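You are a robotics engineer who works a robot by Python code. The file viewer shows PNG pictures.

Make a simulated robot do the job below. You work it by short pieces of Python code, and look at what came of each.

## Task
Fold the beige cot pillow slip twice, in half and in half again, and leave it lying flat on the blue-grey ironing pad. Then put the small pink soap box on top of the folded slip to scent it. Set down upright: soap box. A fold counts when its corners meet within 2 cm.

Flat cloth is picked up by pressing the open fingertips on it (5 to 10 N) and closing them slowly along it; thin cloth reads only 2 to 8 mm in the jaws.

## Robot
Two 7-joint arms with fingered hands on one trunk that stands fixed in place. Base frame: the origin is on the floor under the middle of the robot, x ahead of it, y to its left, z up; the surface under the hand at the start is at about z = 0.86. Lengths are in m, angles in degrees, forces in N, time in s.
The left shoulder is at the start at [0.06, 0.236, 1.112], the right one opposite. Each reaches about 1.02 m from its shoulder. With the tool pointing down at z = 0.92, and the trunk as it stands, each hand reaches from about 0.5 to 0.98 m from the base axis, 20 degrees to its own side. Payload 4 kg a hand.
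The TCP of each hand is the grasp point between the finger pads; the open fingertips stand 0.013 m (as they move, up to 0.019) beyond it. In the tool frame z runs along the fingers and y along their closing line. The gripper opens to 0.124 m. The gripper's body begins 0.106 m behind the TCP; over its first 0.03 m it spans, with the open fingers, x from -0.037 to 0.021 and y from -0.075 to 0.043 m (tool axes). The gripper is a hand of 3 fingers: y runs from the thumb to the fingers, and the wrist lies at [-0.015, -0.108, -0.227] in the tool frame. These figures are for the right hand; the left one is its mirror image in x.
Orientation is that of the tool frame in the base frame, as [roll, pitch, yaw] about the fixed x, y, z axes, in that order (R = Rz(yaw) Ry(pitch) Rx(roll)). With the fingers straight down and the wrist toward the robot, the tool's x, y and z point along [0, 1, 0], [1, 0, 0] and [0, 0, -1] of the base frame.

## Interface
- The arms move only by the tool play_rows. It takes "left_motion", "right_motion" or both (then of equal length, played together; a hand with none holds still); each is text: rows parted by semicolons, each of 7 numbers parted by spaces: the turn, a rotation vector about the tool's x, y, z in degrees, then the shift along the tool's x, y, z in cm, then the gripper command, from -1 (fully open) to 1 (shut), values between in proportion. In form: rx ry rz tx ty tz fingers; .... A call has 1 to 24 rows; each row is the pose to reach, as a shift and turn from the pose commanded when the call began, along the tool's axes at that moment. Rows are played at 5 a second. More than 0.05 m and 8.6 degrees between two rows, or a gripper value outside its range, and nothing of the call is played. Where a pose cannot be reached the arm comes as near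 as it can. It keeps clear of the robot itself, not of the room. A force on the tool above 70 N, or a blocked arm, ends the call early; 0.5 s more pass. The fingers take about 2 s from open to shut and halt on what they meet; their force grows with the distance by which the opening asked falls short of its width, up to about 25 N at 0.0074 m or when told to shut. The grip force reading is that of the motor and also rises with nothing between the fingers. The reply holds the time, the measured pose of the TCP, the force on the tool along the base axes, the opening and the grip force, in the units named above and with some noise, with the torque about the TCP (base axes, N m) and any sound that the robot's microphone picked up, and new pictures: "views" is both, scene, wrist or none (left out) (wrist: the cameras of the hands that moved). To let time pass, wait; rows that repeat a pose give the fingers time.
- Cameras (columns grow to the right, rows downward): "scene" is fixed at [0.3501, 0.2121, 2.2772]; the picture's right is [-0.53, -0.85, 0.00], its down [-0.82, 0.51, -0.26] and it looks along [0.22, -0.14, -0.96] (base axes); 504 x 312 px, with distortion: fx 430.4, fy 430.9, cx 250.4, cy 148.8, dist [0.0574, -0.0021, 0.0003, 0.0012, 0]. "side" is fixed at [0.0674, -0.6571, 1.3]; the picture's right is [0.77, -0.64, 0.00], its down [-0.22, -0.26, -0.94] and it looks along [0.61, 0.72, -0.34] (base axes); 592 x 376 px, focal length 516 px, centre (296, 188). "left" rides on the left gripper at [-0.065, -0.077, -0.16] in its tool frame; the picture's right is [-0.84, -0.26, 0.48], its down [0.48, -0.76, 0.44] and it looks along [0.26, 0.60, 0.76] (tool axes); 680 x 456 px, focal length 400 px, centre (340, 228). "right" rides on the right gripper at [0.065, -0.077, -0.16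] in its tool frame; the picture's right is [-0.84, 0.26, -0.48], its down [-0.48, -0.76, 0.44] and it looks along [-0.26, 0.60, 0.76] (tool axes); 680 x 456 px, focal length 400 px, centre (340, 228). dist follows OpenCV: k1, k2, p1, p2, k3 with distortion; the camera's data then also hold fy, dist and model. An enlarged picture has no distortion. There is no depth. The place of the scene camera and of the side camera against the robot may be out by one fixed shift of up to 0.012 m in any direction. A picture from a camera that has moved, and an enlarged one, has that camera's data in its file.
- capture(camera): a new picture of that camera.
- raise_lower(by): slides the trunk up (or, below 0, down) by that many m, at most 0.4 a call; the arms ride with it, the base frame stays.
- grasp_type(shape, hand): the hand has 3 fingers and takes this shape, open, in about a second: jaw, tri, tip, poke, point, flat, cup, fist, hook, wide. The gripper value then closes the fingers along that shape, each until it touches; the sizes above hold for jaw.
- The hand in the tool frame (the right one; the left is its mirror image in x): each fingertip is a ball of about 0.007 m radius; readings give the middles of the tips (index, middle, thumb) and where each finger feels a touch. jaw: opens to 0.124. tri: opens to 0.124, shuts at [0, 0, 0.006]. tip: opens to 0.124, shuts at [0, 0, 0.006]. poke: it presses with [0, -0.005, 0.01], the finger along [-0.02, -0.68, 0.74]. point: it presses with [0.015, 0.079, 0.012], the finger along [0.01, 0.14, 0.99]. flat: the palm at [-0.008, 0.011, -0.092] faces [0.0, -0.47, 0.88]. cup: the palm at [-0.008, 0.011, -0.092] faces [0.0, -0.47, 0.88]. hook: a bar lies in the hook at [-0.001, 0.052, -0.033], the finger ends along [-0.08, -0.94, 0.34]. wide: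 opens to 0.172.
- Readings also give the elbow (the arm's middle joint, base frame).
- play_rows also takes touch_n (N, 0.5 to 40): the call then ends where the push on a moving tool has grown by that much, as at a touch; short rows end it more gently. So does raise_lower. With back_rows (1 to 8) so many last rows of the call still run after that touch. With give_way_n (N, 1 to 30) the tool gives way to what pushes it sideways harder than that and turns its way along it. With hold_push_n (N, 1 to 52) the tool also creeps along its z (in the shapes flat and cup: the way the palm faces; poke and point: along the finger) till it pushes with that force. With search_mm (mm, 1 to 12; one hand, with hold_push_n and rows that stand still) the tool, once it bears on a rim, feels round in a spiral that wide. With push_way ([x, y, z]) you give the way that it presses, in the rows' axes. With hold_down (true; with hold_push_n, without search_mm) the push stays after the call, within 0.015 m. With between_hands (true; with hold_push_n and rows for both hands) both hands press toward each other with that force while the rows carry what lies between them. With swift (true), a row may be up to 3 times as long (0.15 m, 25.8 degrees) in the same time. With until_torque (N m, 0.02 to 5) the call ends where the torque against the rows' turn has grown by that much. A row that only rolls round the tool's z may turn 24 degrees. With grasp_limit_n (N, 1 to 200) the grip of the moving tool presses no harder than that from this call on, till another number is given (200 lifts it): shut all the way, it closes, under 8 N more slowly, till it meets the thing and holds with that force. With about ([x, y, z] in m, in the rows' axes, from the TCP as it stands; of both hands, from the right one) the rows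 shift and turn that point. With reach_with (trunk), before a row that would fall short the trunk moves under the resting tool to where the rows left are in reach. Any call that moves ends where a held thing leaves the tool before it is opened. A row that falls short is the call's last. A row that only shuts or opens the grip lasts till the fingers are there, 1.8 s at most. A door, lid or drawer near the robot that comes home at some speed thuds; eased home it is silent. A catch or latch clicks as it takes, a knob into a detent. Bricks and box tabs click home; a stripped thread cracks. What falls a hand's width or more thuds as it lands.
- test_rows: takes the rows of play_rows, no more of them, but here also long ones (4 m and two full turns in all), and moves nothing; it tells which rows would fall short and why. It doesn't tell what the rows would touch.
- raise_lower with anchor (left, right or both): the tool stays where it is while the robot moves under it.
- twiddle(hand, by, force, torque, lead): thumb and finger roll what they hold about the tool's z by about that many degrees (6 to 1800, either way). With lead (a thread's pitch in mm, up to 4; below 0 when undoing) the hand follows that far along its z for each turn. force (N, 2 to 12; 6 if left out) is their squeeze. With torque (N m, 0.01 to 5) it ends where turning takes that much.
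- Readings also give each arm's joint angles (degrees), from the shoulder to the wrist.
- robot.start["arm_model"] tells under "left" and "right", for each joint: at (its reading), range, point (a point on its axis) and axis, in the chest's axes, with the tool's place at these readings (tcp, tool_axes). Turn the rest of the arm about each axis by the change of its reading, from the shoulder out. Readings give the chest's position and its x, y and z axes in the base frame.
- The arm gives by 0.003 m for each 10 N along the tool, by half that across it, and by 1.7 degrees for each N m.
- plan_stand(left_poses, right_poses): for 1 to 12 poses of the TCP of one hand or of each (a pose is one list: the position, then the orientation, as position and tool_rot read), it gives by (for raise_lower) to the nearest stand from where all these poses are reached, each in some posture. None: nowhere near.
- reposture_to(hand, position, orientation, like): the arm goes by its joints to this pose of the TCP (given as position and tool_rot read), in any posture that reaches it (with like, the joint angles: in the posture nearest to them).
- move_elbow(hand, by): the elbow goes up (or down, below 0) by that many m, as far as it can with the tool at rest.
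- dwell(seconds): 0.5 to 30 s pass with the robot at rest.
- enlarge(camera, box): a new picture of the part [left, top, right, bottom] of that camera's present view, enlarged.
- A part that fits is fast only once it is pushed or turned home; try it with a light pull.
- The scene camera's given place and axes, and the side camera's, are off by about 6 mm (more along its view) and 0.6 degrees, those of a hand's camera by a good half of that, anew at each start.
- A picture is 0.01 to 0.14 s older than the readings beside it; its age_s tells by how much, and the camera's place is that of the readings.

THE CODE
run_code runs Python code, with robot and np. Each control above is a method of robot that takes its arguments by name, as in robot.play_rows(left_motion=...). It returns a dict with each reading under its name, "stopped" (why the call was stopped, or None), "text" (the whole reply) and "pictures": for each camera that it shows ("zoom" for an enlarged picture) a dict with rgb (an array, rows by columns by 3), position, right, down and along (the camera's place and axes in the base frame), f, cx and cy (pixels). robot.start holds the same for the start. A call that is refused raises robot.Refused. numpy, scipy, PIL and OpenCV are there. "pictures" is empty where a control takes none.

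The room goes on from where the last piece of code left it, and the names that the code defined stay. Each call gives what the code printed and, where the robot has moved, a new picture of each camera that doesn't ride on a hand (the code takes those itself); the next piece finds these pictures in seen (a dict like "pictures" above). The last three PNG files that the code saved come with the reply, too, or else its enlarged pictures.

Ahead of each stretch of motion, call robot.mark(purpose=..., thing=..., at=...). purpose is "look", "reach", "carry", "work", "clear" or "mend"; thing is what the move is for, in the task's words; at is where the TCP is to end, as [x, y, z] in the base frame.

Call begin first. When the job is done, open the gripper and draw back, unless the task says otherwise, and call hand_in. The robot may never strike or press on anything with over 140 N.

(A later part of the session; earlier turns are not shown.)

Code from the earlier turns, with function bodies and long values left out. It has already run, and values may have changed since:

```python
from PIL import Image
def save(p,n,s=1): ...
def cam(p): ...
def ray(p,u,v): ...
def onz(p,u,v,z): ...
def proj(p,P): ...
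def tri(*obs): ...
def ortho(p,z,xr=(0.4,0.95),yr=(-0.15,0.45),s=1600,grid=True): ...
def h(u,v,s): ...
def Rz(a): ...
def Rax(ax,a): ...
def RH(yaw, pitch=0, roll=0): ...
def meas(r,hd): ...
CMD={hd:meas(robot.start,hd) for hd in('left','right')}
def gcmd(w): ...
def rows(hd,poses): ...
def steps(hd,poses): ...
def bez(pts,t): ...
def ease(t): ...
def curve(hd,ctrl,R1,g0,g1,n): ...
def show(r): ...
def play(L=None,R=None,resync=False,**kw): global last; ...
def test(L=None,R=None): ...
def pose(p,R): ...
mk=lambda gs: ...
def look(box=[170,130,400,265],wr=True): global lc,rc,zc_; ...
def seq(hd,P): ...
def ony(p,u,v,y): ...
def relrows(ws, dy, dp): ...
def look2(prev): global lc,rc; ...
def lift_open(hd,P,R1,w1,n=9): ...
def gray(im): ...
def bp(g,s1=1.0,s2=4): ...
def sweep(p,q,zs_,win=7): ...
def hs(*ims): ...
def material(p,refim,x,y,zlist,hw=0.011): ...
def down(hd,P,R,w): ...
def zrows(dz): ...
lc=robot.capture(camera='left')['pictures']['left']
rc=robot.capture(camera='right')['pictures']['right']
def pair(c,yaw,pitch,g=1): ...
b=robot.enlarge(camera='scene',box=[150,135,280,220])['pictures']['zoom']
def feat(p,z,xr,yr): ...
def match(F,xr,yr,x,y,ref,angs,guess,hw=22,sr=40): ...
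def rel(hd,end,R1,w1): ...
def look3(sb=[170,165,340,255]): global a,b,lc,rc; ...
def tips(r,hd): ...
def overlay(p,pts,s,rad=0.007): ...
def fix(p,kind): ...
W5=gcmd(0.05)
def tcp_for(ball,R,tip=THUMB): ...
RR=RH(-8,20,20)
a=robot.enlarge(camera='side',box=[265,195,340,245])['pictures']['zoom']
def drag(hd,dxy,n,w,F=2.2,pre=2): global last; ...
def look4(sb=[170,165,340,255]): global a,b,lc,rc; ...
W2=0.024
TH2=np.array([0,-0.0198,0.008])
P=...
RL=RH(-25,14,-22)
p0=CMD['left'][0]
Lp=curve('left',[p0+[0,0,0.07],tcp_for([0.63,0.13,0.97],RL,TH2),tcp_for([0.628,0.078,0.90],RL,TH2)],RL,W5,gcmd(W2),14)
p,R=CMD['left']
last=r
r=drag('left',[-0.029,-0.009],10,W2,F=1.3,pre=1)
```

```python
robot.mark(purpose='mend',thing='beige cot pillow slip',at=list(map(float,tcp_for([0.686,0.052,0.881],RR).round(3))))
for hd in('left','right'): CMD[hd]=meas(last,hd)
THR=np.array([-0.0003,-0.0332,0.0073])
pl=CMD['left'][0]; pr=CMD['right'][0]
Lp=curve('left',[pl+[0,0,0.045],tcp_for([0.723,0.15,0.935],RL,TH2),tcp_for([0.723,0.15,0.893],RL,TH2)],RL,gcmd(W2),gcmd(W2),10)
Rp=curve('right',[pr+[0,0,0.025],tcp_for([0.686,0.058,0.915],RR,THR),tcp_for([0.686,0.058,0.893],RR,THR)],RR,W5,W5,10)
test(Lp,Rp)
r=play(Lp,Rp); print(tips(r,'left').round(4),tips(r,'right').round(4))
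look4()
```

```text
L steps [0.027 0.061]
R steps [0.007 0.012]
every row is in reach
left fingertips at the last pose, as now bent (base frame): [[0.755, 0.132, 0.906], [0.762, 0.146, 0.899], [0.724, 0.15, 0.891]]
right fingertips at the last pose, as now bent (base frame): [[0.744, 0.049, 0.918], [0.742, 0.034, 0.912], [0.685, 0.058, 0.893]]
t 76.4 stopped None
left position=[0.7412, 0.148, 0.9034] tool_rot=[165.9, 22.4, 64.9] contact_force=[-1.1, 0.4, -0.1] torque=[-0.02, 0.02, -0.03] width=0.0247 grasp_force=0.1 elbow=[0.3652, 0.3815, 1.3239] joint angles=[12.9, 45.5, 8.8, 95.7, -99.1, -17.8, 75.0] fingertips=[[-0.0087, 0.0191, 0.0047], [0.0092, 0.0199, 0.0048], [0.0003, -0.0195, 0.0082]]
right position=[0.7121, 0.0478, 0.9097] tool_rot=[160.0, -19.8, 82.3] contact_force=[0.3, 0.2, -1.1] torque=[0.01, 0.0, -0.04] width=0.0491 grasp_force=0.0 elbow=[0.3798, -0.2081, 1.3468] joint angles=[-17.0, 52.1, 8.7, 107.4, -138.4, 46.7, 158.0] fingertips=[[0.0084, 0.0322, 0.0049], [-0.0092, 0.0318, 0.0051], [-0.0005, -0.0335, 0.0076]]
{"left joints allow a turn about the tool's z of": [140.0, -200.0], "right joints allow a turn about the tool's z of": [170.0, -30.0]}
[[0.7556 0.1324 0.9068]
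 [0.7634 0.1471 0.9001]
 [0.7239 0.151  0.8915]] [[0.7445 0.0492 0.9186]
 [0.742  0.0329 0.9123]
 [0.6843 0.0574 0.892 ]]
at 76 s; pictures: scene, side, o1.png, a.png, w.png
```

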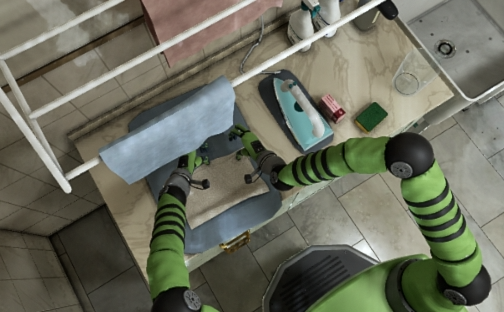

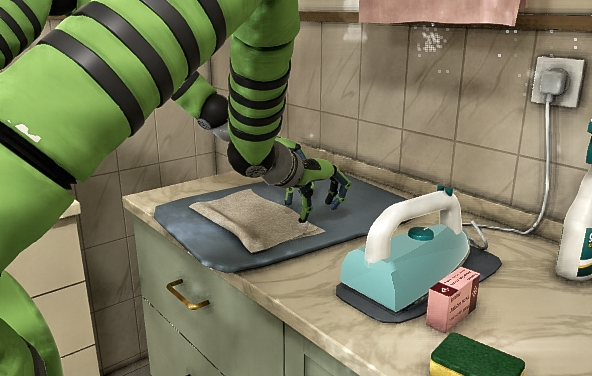

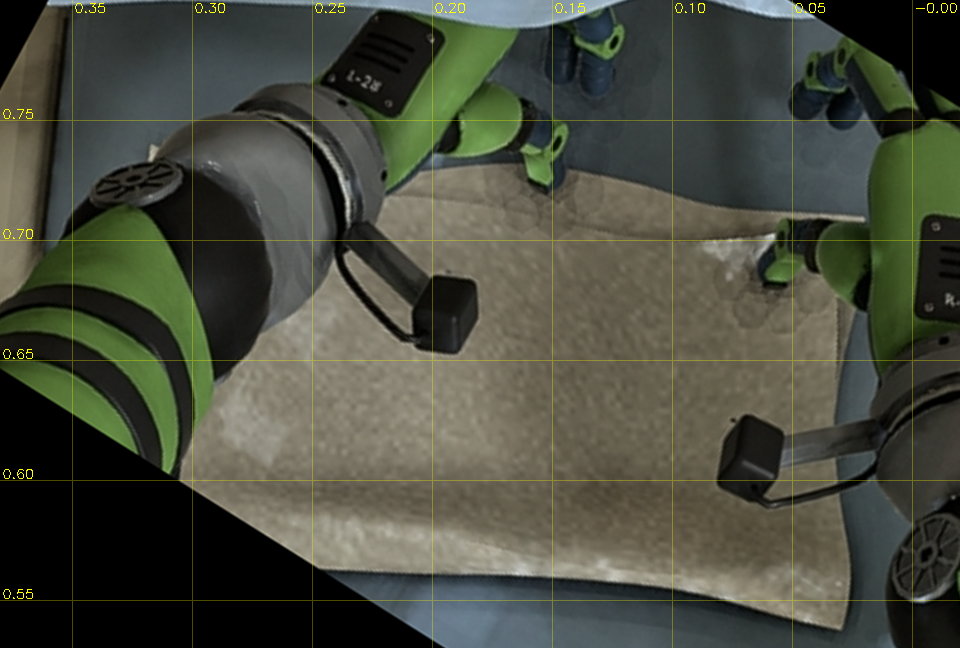

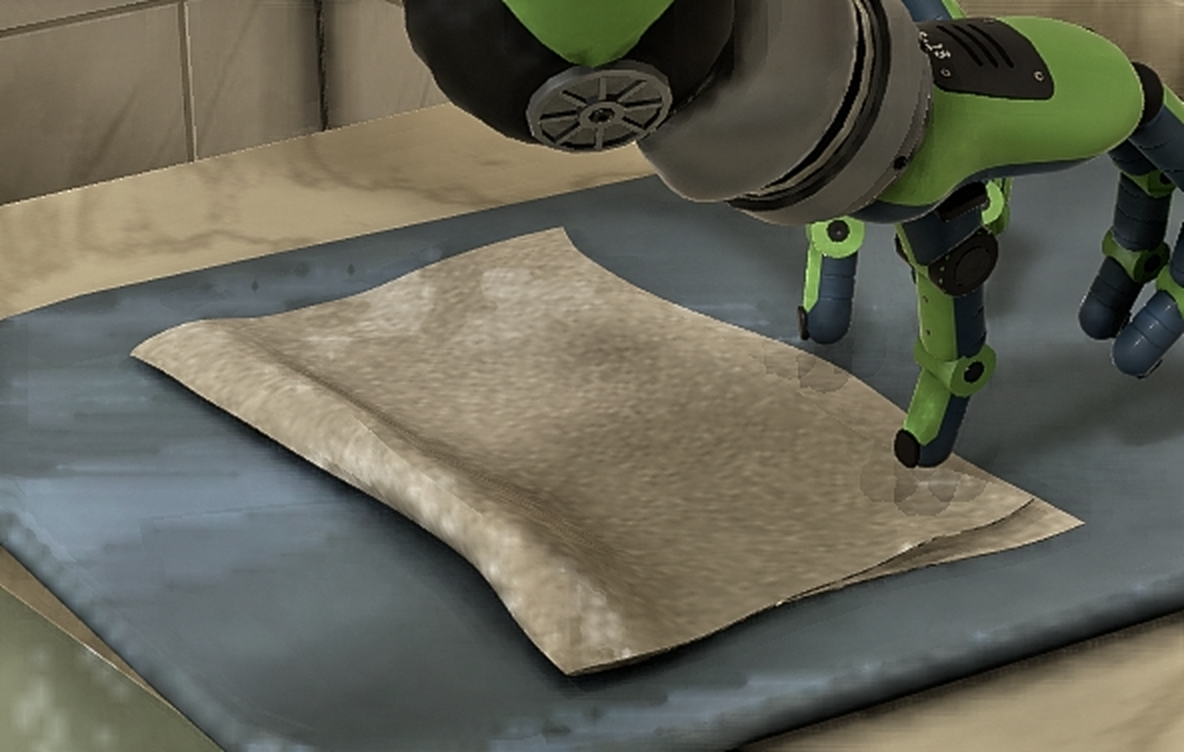

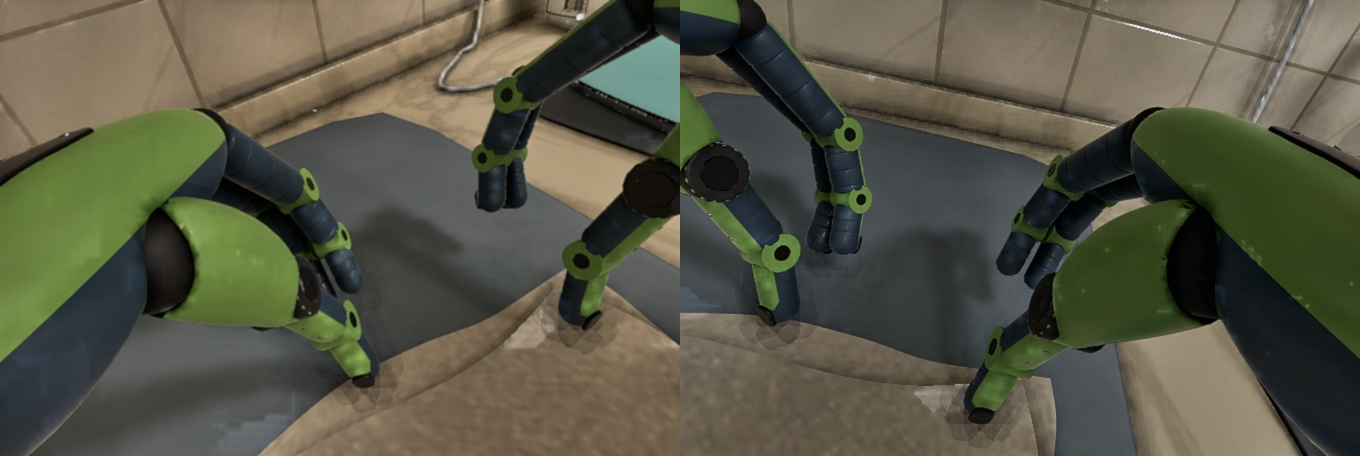

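```python
pl,Rl=CMD['left']; pr,Rr=CMD['right']
r=play([(pl-[0,0,d],Rl,gcmd(W2)) for d in(0.004,0.007,0.009,0.0105)],[(pr-[0,0,d],Rr,W5) for d in(0.003,0.006,0.008,0.009)])
pw=[float(x) for x in Rl.T@np.array([0,0,-1.])]
r=robot.play_rows(left_motion='; '.join(['0 0 0 0 0 0 %.4f'%gcmd(W2)]*4),hold_push_n=3,hold_down=True,push_way=pw); last=r; CMD['left']=meas(r,'left'); show(r); print(tips(r,'left')[2])
r=drag('right',[0.0,-0.007],4,0.05,F=1.5,pre=4)
look4()
```

```text
t 77.6 stopped None
left position=[0.7411, 0.1461, 0.8921] tool_rot=[165.9, 22.3, 64.9] contact_force=[0.6, 0.0, 0.1] torque=[-0.04, 0.01, 0.01] width=0.0247 grasp_force=0.1 elbow=[0.3731, 0.3843, 1.3163] joint angles=[13.8, 46.6, 9.7, 95.7, -97.0, -17.2, 71.8] fingertips=[[-0.0087, 0.0191, 0.0047], [0.0092, 0.0199, 0.0048], [0.0003, -0.0195, 0.0082]]
right position=[0.7122, 0.0474, 0.9002] tool_rot=[159.9, -20.0, 82.3] contact_force=[0.7, 0.2, -0.1] torque=[0.04, 0.0, 0.0] width=0.0491 grasp_force=0.0 elbow=[0.3864, -0.2112, 1.3416] joint angles=[-16.6, 53.1, 8.8, 107.2, -139.3, 47.3, 158.7] fingertips=[[0.0084, 0.0322, 0.0049], [-0.0092, 0.0318, 0.0051], [-0.0005, -0.0335, 0.0076]]
{"left joints allow a turn about the tool's z of": [140.0, -10.0], "right joints allow a turn about the tool's z of": [170.0, -20.0]}
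t 78.5 stopped None
left position=[0.7401, 0.1479, 0.8915] tool_rot=[165.9, 22.4, 65.0] contact_force=[0.2, -0.2, 2.8] torque=[0.01, 0.06, -0.02] width=0.0245 grasp_force=0.1 elbow=[0.3703, 0.3856, 1.318] joint angles=[13.9, 46.8, 9.7, 95.6, -96.9, -17.2, 71.7] fingertips=[[-0.0087, 0.0191, 0.0047], [0.0092, 0.0199, 0.0048], [0.0003, -0.0195, 0.0082]]
right position=[0.7122, 0.0474, 0.9001] tool_rot=[159.9, -20.0, 82.3] contact_force=[-0.1, -0.3, 0.1] torque=[-0.02, -0.04, -0.02] width=0.0491 grasp_force=0.0 elbow=[0.3875, -0.2122, 1.3404] joint angles=[-16.6, 53.2, 8.8, 107.2, -139.3, 47.3, 158.7] fingertips=[[0.0084, 0.0322, 0.0049], [-0.0092, 0.0318, 0.0051], [-0.0005, -0.0335, 0.0076]]
{'left_mean force': [-0.34, 0.28, 1.4], 'left_still pressing with': 3, 'right_mean force': [-0.05, -0.25, 0.02], "left joints allow a turn about the tool's z of": [140.0, -10.0]}
[0.72284129 0.15091256 0.87964076]
t 80.6 stopped None
left position=[0.7401, 0.1479, 0.8914] tool_rot=[165.9, 22.4, 65.0] contact_force=[-0.6, 0.2, 3.5] torque=[0.07, 0.06, 0.02] width=0.0246 grasp_force=0.1 elbow=[0.3699, 0.3831, 1.3143] joint angles=[13.9, 46.8, 9.7, 95.6, -96.9, -17.2, 71.8] fingertips=[[-0.0087, 0.0191, 0.0047], [0.0092, 0.0199, 0.0048], [0.0003, -0.0195, 0.0082]]
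right position=[0.7113, 0.0412, 0.8975] tool_rot=[159.9, -19.8, 82.1] contact_force=[0.3, 1.2, 2.7] torque=[0.08, 0.06, -0.02] width=0.05 grasp_force=0.0 elbow=[0.3892, -0.2139, 1.3407] joint angles=[-15.7, 53.0, 8.9, 107.8, -140.5, 47.4, 159.3] fingertips=[[0.0084, 0.0322, 0.0049], [-0.0092, 0.0318, 0.0051], [0.0004, -0.0331, 0.007]]
{'left_still pressing with': 3, "right joints allow a turn about the tool's z of": [170.0, -20.0]}
[[0.7437 0.0425 0.9064]
 [0.7411 0.0262 0.9002]
 [0.6838 0.0515 0.8807]]
at 81 s; pictures: scene, side, o1.png, a.png, w.png
```

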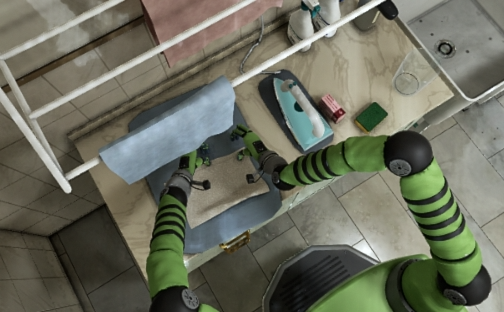

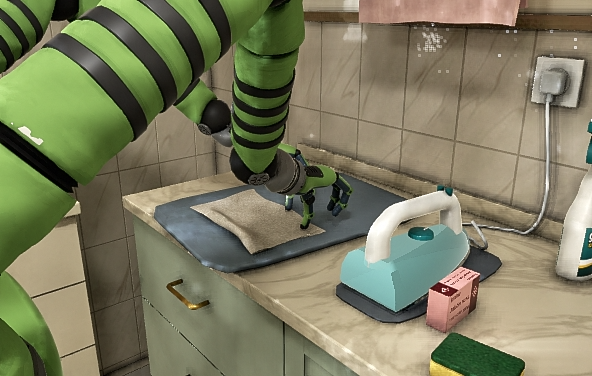

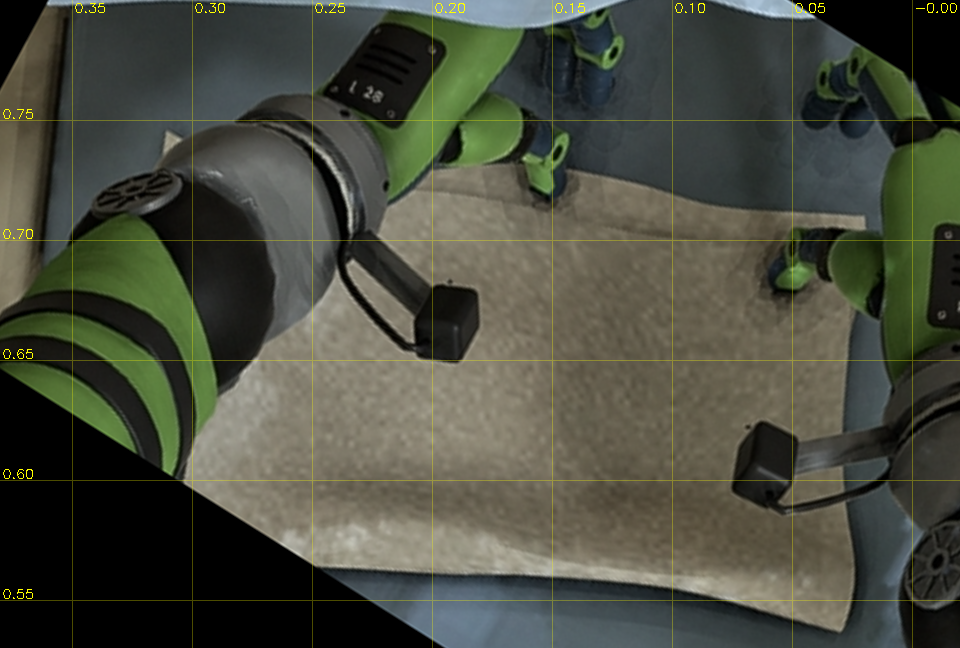

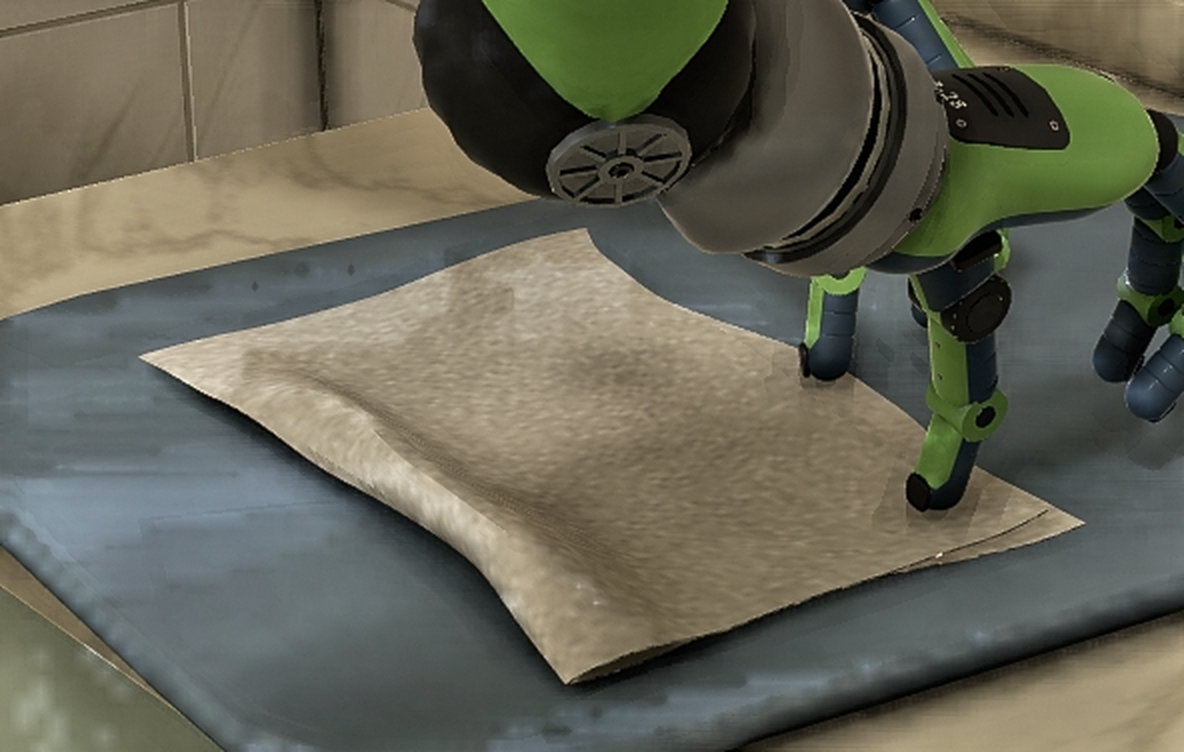

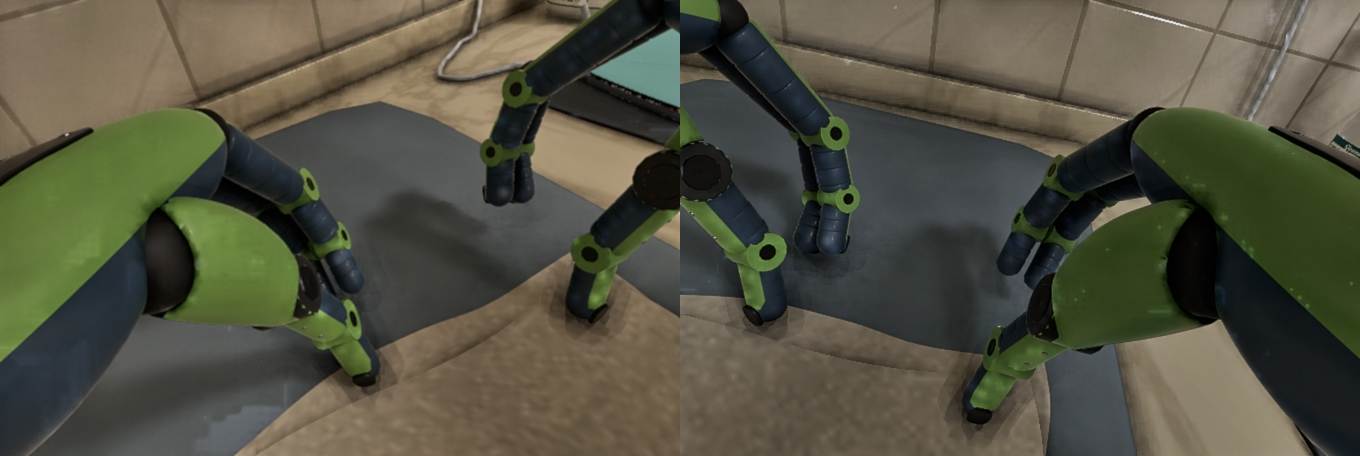

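```python
for hd in('left','right'): CMD[hd]=meas(last,hd)
for nm,(u,v) in {'TL':(586,228),'TR':(1047,510),'BR':(1084,522),'CL':(139,356),'CR':(568,684)}.items(): print(nm,onz(a,*h(u,v,2),0.872).round(4),onz(a,*h(u,v,2),0.875).round(4))
UA=-6.0
def uv(u,v,z): return Rz(UA)@np.array([v,u,z])
def touv(P): q=Rz(-UA)@np.asarray(P,float); return np.round([q[1],q[0],q[2]],4)
U0=0.240
RLa=RH(UA,2.8,-28); RRa=RH(UA,2.8,28)
def P_(u,v,z,R,g): return (uv(u,v,z),R,g)
Lt=[P_(U0+0.055,0.631,0.93,RLa,-1),P_(U0+0.055,0.631,0.888,RLa,-1),P_(U0+0.03,0.631,0.888,RLa,-1),P_(U0+0.05,0.64,0.95,RLa,-1)]
Rt=[P_(U0-0.055,0.631,0.93,RRa,-1),P_(U0-0.055,0.631,0.888,RRa,-1),P_(U0-0.03,0.631,0.888,RRa,-1),P_(U0-0.05,0.62,0.95,RRa,-1)]
RLb=RH(UA-90,0,-8); RRb=RH(UA+90,0,-8)
print((RLb@[0,0,1]).round(2),(RRb@[0,0,1]).round(2))
Lt+=[P_(U0+0.09,0.68,0.97,RH(UA-45,0,-18),0),P_(U0+0.04,0.68,0.96,RLb,0),P_(U0,0.668,0.95,RLb,0),P_(U0,0.668,0.895,RLb,0),P_(U0,0.668,1.05,RLb,1),P_(U0+0.07,0.668,1.02,RLb,1),P_(U0-0.1,0.668,0.90,RLb,1)]
Rt+=[P_(U0-0.09,0.57,0.97,RH(UA+45,0,10),0),P_(U0-0.04,0.56,0.96,RRb,0),P_(U0,0.565,0.95,RRb,0),P_(U0,0.565,0.895,RRb,0),P_(U0,0.565,1.05,RRb,1),P_(U0+0.07,0.565,1.02,RRb,1),P_(U0-0.1,0.565,0.90,RRb,1)]
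test(Lt,Rt)
```

```text
TL [0.7464 0.3117 0.872 ] [0.7416 0.3049 0.875 ]
TR [0.7082 0.0328 0.872 ] [0.7036 0.028  0.875 ]
BR [0.7106 0.02   0.872 ] [0.7061 0.0152 0.875 ]
CL [0.5678 0.3053 0.872 ] [0.5643 0.2985 0.875 ]
CR [0.5401 0.0322 0.872 ] [0.5367 0.0273 0.875 ]
[-0.14  0.01 -0.99] [ 0.14 -0.01 -0.99]
L steps [ 0.208 47.179]
R steps [ 0.208 49.213]
every row is in reach
left fingertips at the last pose, as now bent (base frame): [[0.669, 0.051, 0.894], [0.685, 0.049, 0.892], [0.68, 0.089, 0.89]]
right fingertips at the last pose, as now bent (base frame): [[0.573, 0.113, 0.893], [0.59, 0.111, 0.896], [0.573, 0.047, 0.892]]
at 81 s; pictures: scene, side
```

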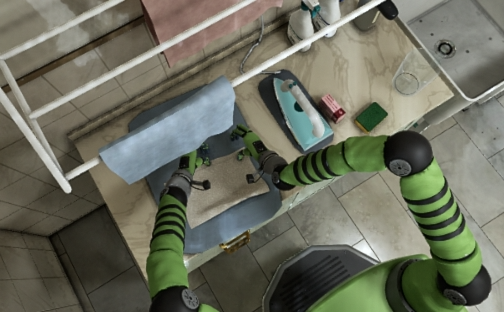

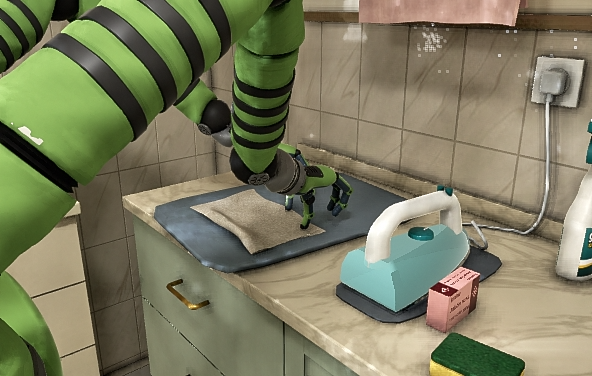

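```python
W10=gcmd(0.10)
TIP={'left':(np.array([0.009,0.057,0.005]),np.array([0,-0.058,0.0033])),'right':(np.array([-0.009,0.057,0.005]),np.array([0,-0.058,0.0033]))}
from scipy.optimize import least_squares
def solve_line(hd,mid,thumb_u,roll,dz=0.001,tp=None):
    m,t=tp or TIP[hd]
    def res(x):
        R=RH(x[0],x[1],roll); q=touv_(mid+R@(t-m)); return [q[0]-thumb_u,q[2]-mid[2]-dz]
    x=least_squares(res,[UA,2]).x; R=RH(x[0],x[1],roll); return mid-R@m,R,x
def touv_(P): q=Rz(-UA)@np.asarray(P,float); return np.array([q[1],q[0],q[2]])
PLs,RLa,x=solve_line('left',uv(U0+0.060,0.690,0.881),U0+0.058,-26); print(PLs,x)
PRs,RRa,x=solve_line('right',uv(U0-0.060,0.699,0.881),U0-0.058,26); print(PRs,x)
pl=CMD['left'][0]; pr=CMD['right'][0]; up=np.array([0,0,1.])
Lp=curve('left',[pl+up*0.05,PLs+up*0.055,PLs+up*0.02],RLa,gcmd(W2),W10,11)
Rp=curve('right',[pr+up*0.05,PRs+up*0.055,PRs+up*0.02],RRa,W5,W10,11)
Lp=[(p,R,gcmd(W2) if i==0 else g) for i,(p,R,g) in enumerate(Lp)]; Rp=[(p,R,W5 if i==0 else g) for i,(p,R,g) in enumerate(Rp)]
test(Lp,Rp)
robot.mark(purpose='reach',thing='beige cot pillow slip',at=list(map(float,PRs.round(3))))
r=play(Lp,Rp)
for hd in CMD: print(hd,[touv(t) for t in tips(r,hd)])
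look4()
```

```text
[0.66005889 0.22902597 0.88721862] [-9.74312605  2.4796383 ]
[0.6571422  0.11517459 0.88721862] [-2.25687395  2.4796383 ]
L steps [0.019 1.738]
R steps [0.016 2.427]
every row is in reach
left fingertips at the last pose, as now bent (base frame): [[0.678, 0.216, 0.905], [0.681, 0.231, 0.898], [0.641, 0.228, 0.898]]
right fingertips at the last pose, as now bent (base frame): [[0.69, 0.123, 0.907], [0.689, 0.107, 0.9], [0.625, 0.121, 0.9]]
t 83.2 stopped None
left position=[0.66, 0.2284, 0.9054] tool_rot=[177.8, 25.6, 80.2] contact_force=[0.1, 0.1, 0.0] torque=[-0.03, 0.0, 0.02] width=0.0979 grasp_force=0.0 elbow=[0.3137, 0.3882, 1.3813] joint angles=[11.9, 34.8, -1.4, 107.9, -103.8, -18.4, 89.9] fingertips=[[-0.0078, 0.0569, 0.0045], [0.0092, 0.0568, 0.0048], [0.0008, -0.0567, 0.0042]]
right position=[0.6575, 0.1156, 0.9074] tool_rot=[177.6, -26.4, 87.9] contact_force=[-0.1, 0.0, 0.7] torque=[-0.04, -0.01, 0.01] width=0.1012 grasp_force=0.0 elbow=[0.3781, -0.2216, 1.3535] joint angles=[-15.2, 50.6, 13.0, 104.6, -127.5, 24.7, 146.9] fingertips=[[0.0083, 0.0572, 0.0048], [-0.0085, 0.0572, 0.0056], [-0.0002, -0.0574, 0.0039]]
{"left joints allow a turn about the tool's z of": [320.0, -50.0], "right joints allow a turn about the tool's z of": [160.0, -360.0]}
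left [array([0.2843, 0.6889, 0.9067]), array([0.2995, 0.6898, 0.8991]), array([0.2979, 0.576 , 0.8993])]
right [array([0.1961, 0.6985, 0.9089]), array([0.1814, 0.6995, 0.9008]), array([0.1824, 0.5846, 0.9017])]
at 83 s; pictures: scene, side, o1.png, a.png, w.png
```

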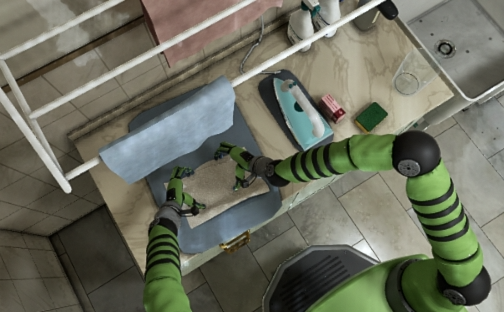

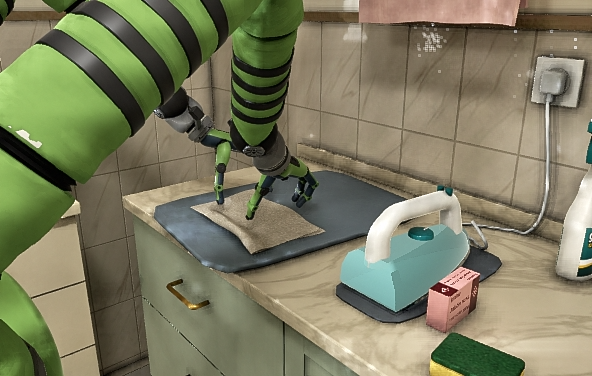

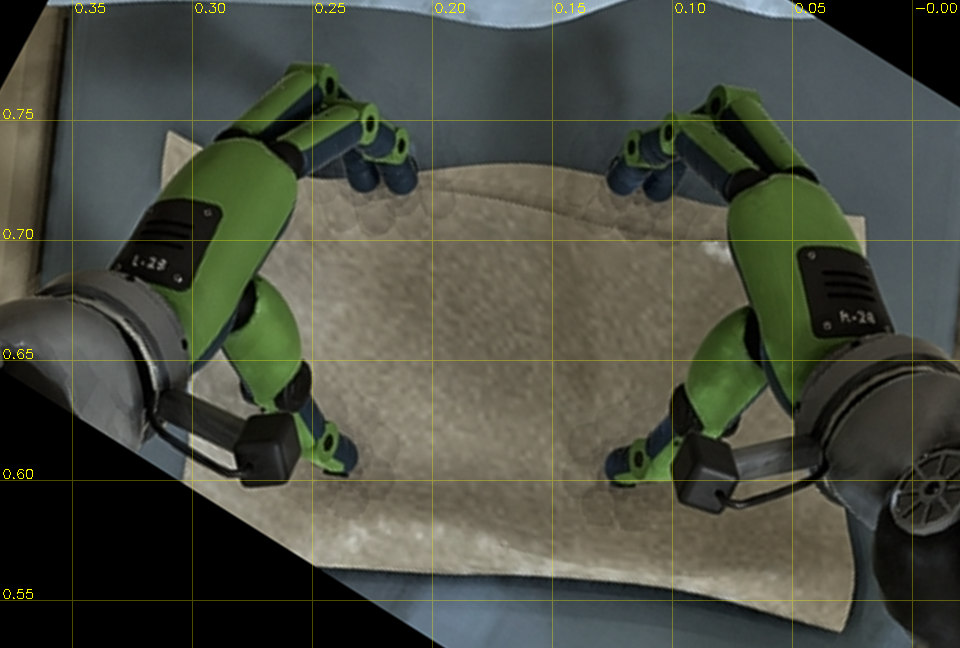

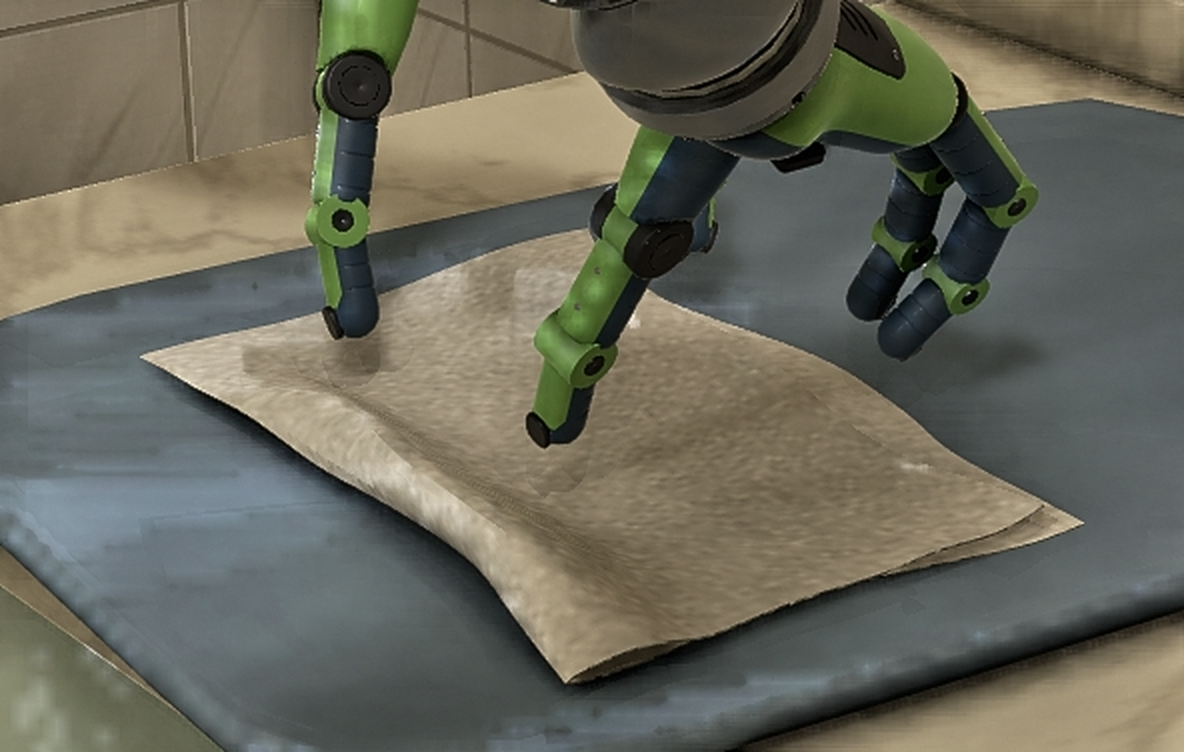

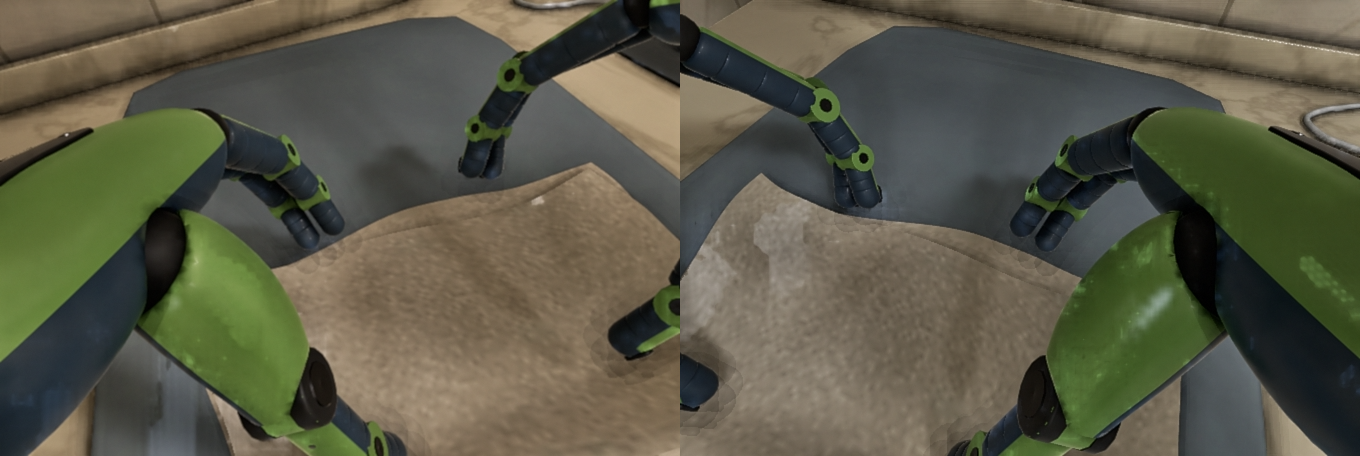

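```python
REF1={'b':b,'lc':lc,'rc':rc,'a':a}
pl,Rl=CMD['left']; pr,Rr=CMD['right']
r=play([(pl-[0,0,d],Rl,W10) for d in(0.006,0.011,0.015,0.0175)],[(pr-[0,0,d],Rr,W10) for d in(0.006,0.012,0.016,0.0185)])
st='; '.join(['0 0 0 0 0 0 %.4f'%W10]*5)
r=robot.play_rows(left_motion=st,right_motion=st,hold_push_n=4.5); last=r; show(r)
for hd in CMD:
    CMD[hd]=meas(r,hd); print(hd,[touv(t) for t in tips(r,hd)])
def share(r,hd):
    P,R=meas(r,hd); F=np.array(r[hd+'_contact_force']); T=np.array(r[hd+'_torque']); t=tips(r,hd)-P-[0,0,0.007]
    ax=R[:,0]; lev=[np.cross(t[i],F)@ax for i in(1,2)]; return round(float((T@ax-lev[0])/(lev[1]-lev[0])),2)
print('thumb share',share(r,'left'),share(r,'right'))
```

```text
t 84.5 stopped None
left position=[0.662, 0.2287, 0.8881] tool_rot=[177.8, 25.6, 80.2] contact_force=[0.2, -0.4, 0.0] torque=[-0.02, -0.02, -0.01] width=0.0976 grasp_force=0.0 elbow=[0.3223, 0.3992, 1.3656] joint angles=[13.9, 36.6, 0.3, 107.8, -100.1, -17.6, 84.9] fingertips=[[-0.0078, 0.0569, 0.0045], [0.0092, 0.0568, 0.0048], [-0.0003, -0.0578, 0.004]]
right position=[0.6585, 0.1142, 0.8898] tool_rot=[177.6, -26.4, 87.9] contact_force=[-0.1, 0.5, 0.6] torque=[0.0, 0.02, -0.01] width=0.1013 grasp_force=0.1 elbow=[0.3863, -0.2236, 1.3382] joint angles=[-13.3, 52.8, 14.6, 104.5, -130.9, 26.4, 148.7] fingertips=[[0.0083, 0.0572, 0.0048], [-0.0085, 0.0572, 0.0056], [-0.0002, -0.0574, 0.0039]]
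{"left joints allow a turn about the tool's z of": [320.0, -30.0], "right joints allow a turn about the tool's z of": [160.0, -360.0]}
t 85.6 stopped None
left position=[0.6612, 0.229, 0.8872] tool_rot=[177.4, 25.5, 80.1] contact_force=[-1.0, 1.6, 4.6] torque=[0.01, -0.14, 0.02] width=0.0975 grasp_force=0.1 elbow=[0.3196, 0.397, 1.3673] joint angles=[14.5, 36.9, 1.0, 107.8, -98.6, -17.2, 83.0] fingertips=[[-0.0078, 0.0569, 0.0045], [0.0096, 0.0567, 0.004], [0.0004, -0.0592, 0.0044]]
right position=[0.6581, 0.1155, 0.887] tool_rot=[177.5, -26.4, 88.0] contact_force=[0.4, -1.2, 5.6] torque=[-0.04, 0.03, 0.08] width=0.1009 grasp_force=0.1 elbow=[0.3906, -0.2224, 1.337] joint angles=[-13.3, 53.4, 14.8, 104.1, -131.1, 26.6, 148.7] fingertips=[[0.0083, 0.0572, 0.0048], [-0.0085, 0.0572, 0.0056], [-0.0002, -0.0574, 0.0039]]
{'left_mean force': [-0.25, 0.88, 2.46], 'right_mean force': [-0.24, -0.42, 2.19], 'right_touch': [None, [-0.0125, 0.0568, 0.0133], [-0.0061, -0.0638, 0.0108]], "left joints allow a turn about the tool's z of": [320.0, -210.0], "right joints allow a turn about the tool's z of": [160.0, -360.0]}
left [array([0.2851, 0.69  , 0.8888]), array([0.301 , 0.6909, 0.8818]), array([0.2982, 0.5747, 0.8806])]
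right [array([0.1961, 0.699 , 0.8886]), array([0.1814, 0.7001, 0.8804]), array([0.1823, 0.5852, 0.8812])]
thumb share 0.23 0.61
at 86 s; pictures: scene, side
```

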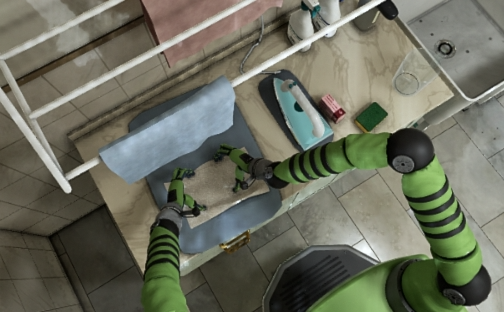

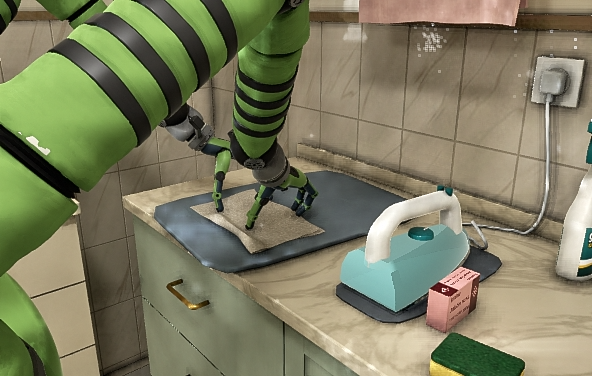

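```python
robot.mark(purpose='work',thing='beige cot pillow slip',at=list(map(float,(CMD['right'][0]+uv(0.04,0,0)).round(3))))
pw=[float(x) for x in CMD['left'][1].T@np.array([0,0,-1.])]
r=robot.play_rows(left_motion='; '.join(['0 0 0 0 0 0 %.4f'%W10]*2),hold_push_n=6,hold_down=True,push_way=pw); last=r; CMD['left']=meas(r,'left')
r=drag('right',uv(0.022,0,0)[:2],8,0.10,F=3.0,pre=2)
print('thumb share',share(r,'left'),share(r,'right'))
look4()
```

```text
t 89.0 stopped None
left position=[0.6623, 0.2295, 0.8857] tool_rot=[177.4, 25.5, 80.1] contact_force=[0.8, 1.9, 7.7] torque=[0.03, -0.24, 0.04] width=0.101 grasp_force=0.0 elbow=[0.3227, 0.4005, 1.36] joint angles=[14.3, 36.9, 0.8, 107.7, -98.9, -17.3, 83.4] fingertips=[[-0.0078, 0.0569, 0.0045], [0.0095, 0.0584, 0.0045], [-0.0004, -0.0584, 0.004]]
right position=[0.6606, 0.1381, 0.8852] tool_rot=[177.4, -26.4, 87.9] contact_force=[0.5, -1.4, 1.9] torque=[-0.06, -0.11, -0.1] width=0.0997 grasp_force=0.0 elbow=[0.3921, -0.2075, 1.3286] joint angles=[-15.6, 55.0, 14.5, 101.7, -127.9, 27.1, 146.9] fingertips=[[0.0083, 0.0572, 0.0048], [-0.0094, 0.057, 0.0052], [-0.0004, -0.0575, 0.0038]]
{'left_still pressing with': 6, 'left_touch': [None, [0.0123, 0.0579, 0.0123], None], 'right_touch': [None, [-0.0134, 0.0572, 0.0127], None], "right joints allow a turn about the tool's z of": [140.0, -360.0]}
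[[0.7182 0.1444 0.8869]
 [0.7175 0.1288 0.8787]
 [0.6035 0.1427 0.8793]]
thumb share 0.26 -0.03
at 89 s; pictures: scene, side, o1.png, a.png, w.png
```

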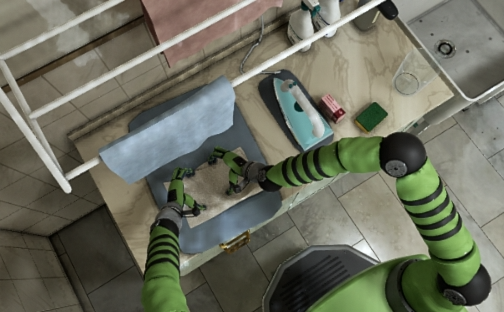

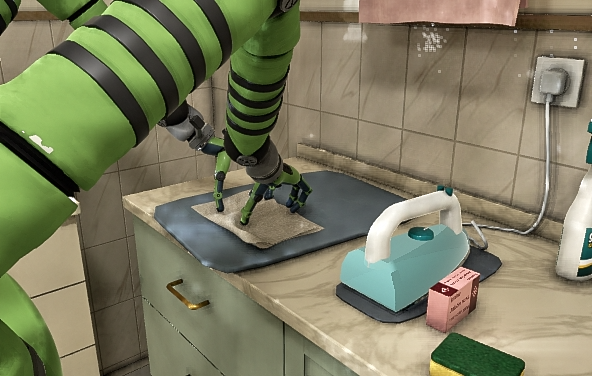

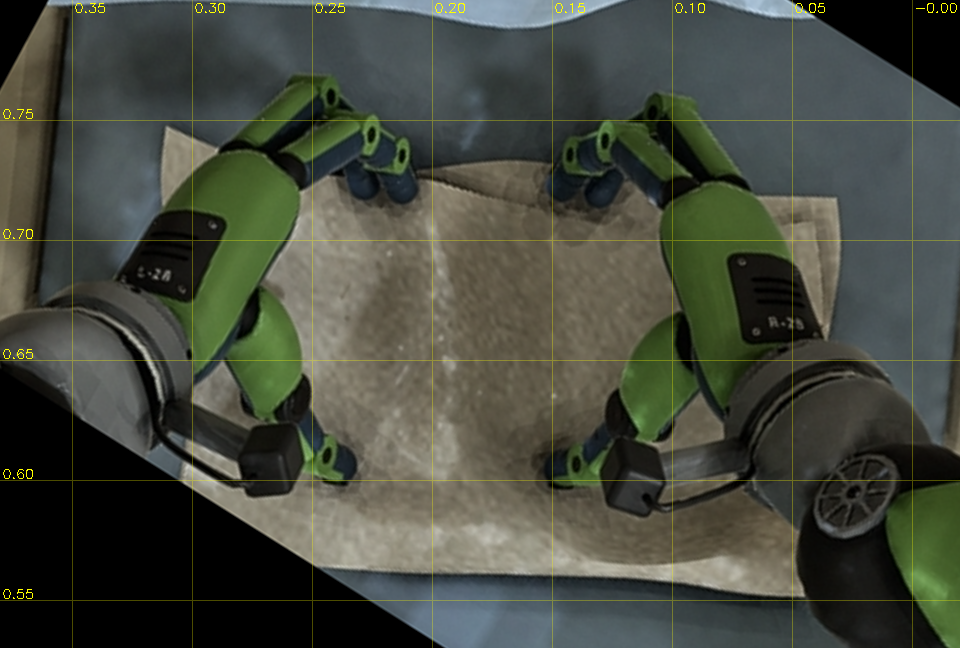

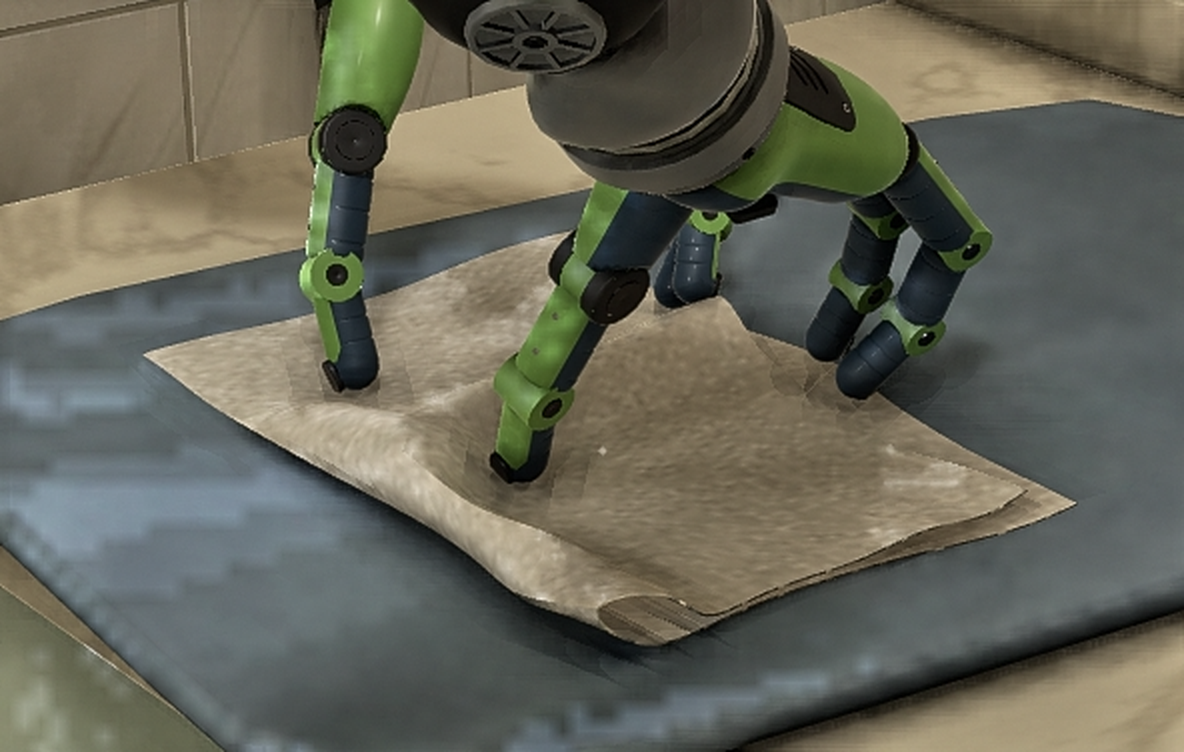

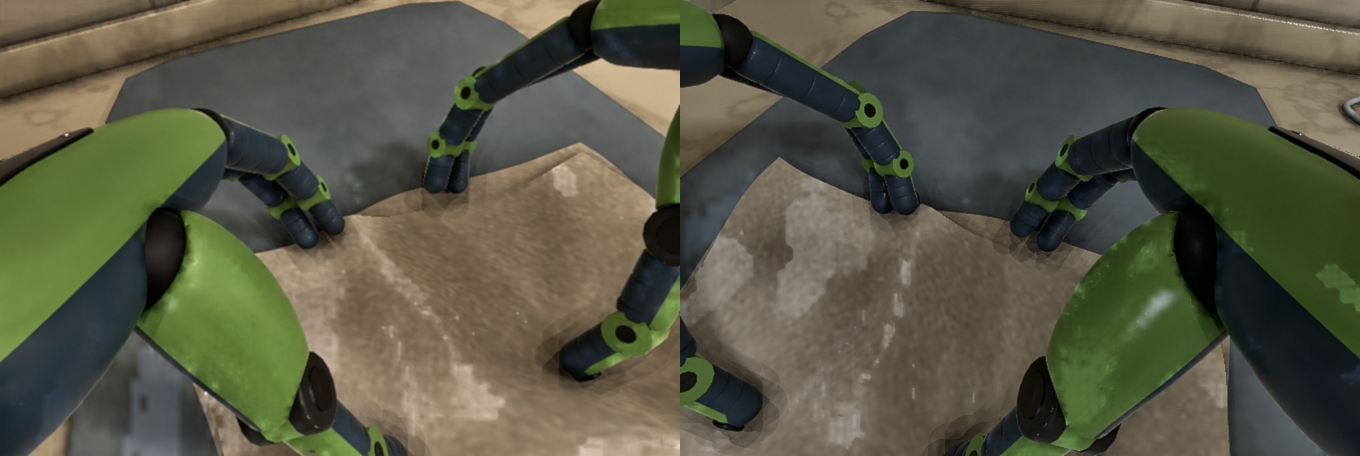

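```python
c=fix(robot.enlarge(camera='side',box=[225,205,300,255])['pictures']['zoom'],'side'); save(c,'c.png',2)
d=fix(robot.enlarge(camera='right',box=[140,150,420,330])['pictures']['zoom'],'right'); save(d,'d.png',1.6)
e=fix(robot.enlarge(camera='scene',box=[180,150,265,215])['pictures']['zoom'],'scene'); Image.fromarray(ortho(e,0.877,(0.53,0.76),(0.0,0.29),3400,False)).save('o1.png')
```

```text
at 89 s; pictures: c.png, d.png, o1.png
```

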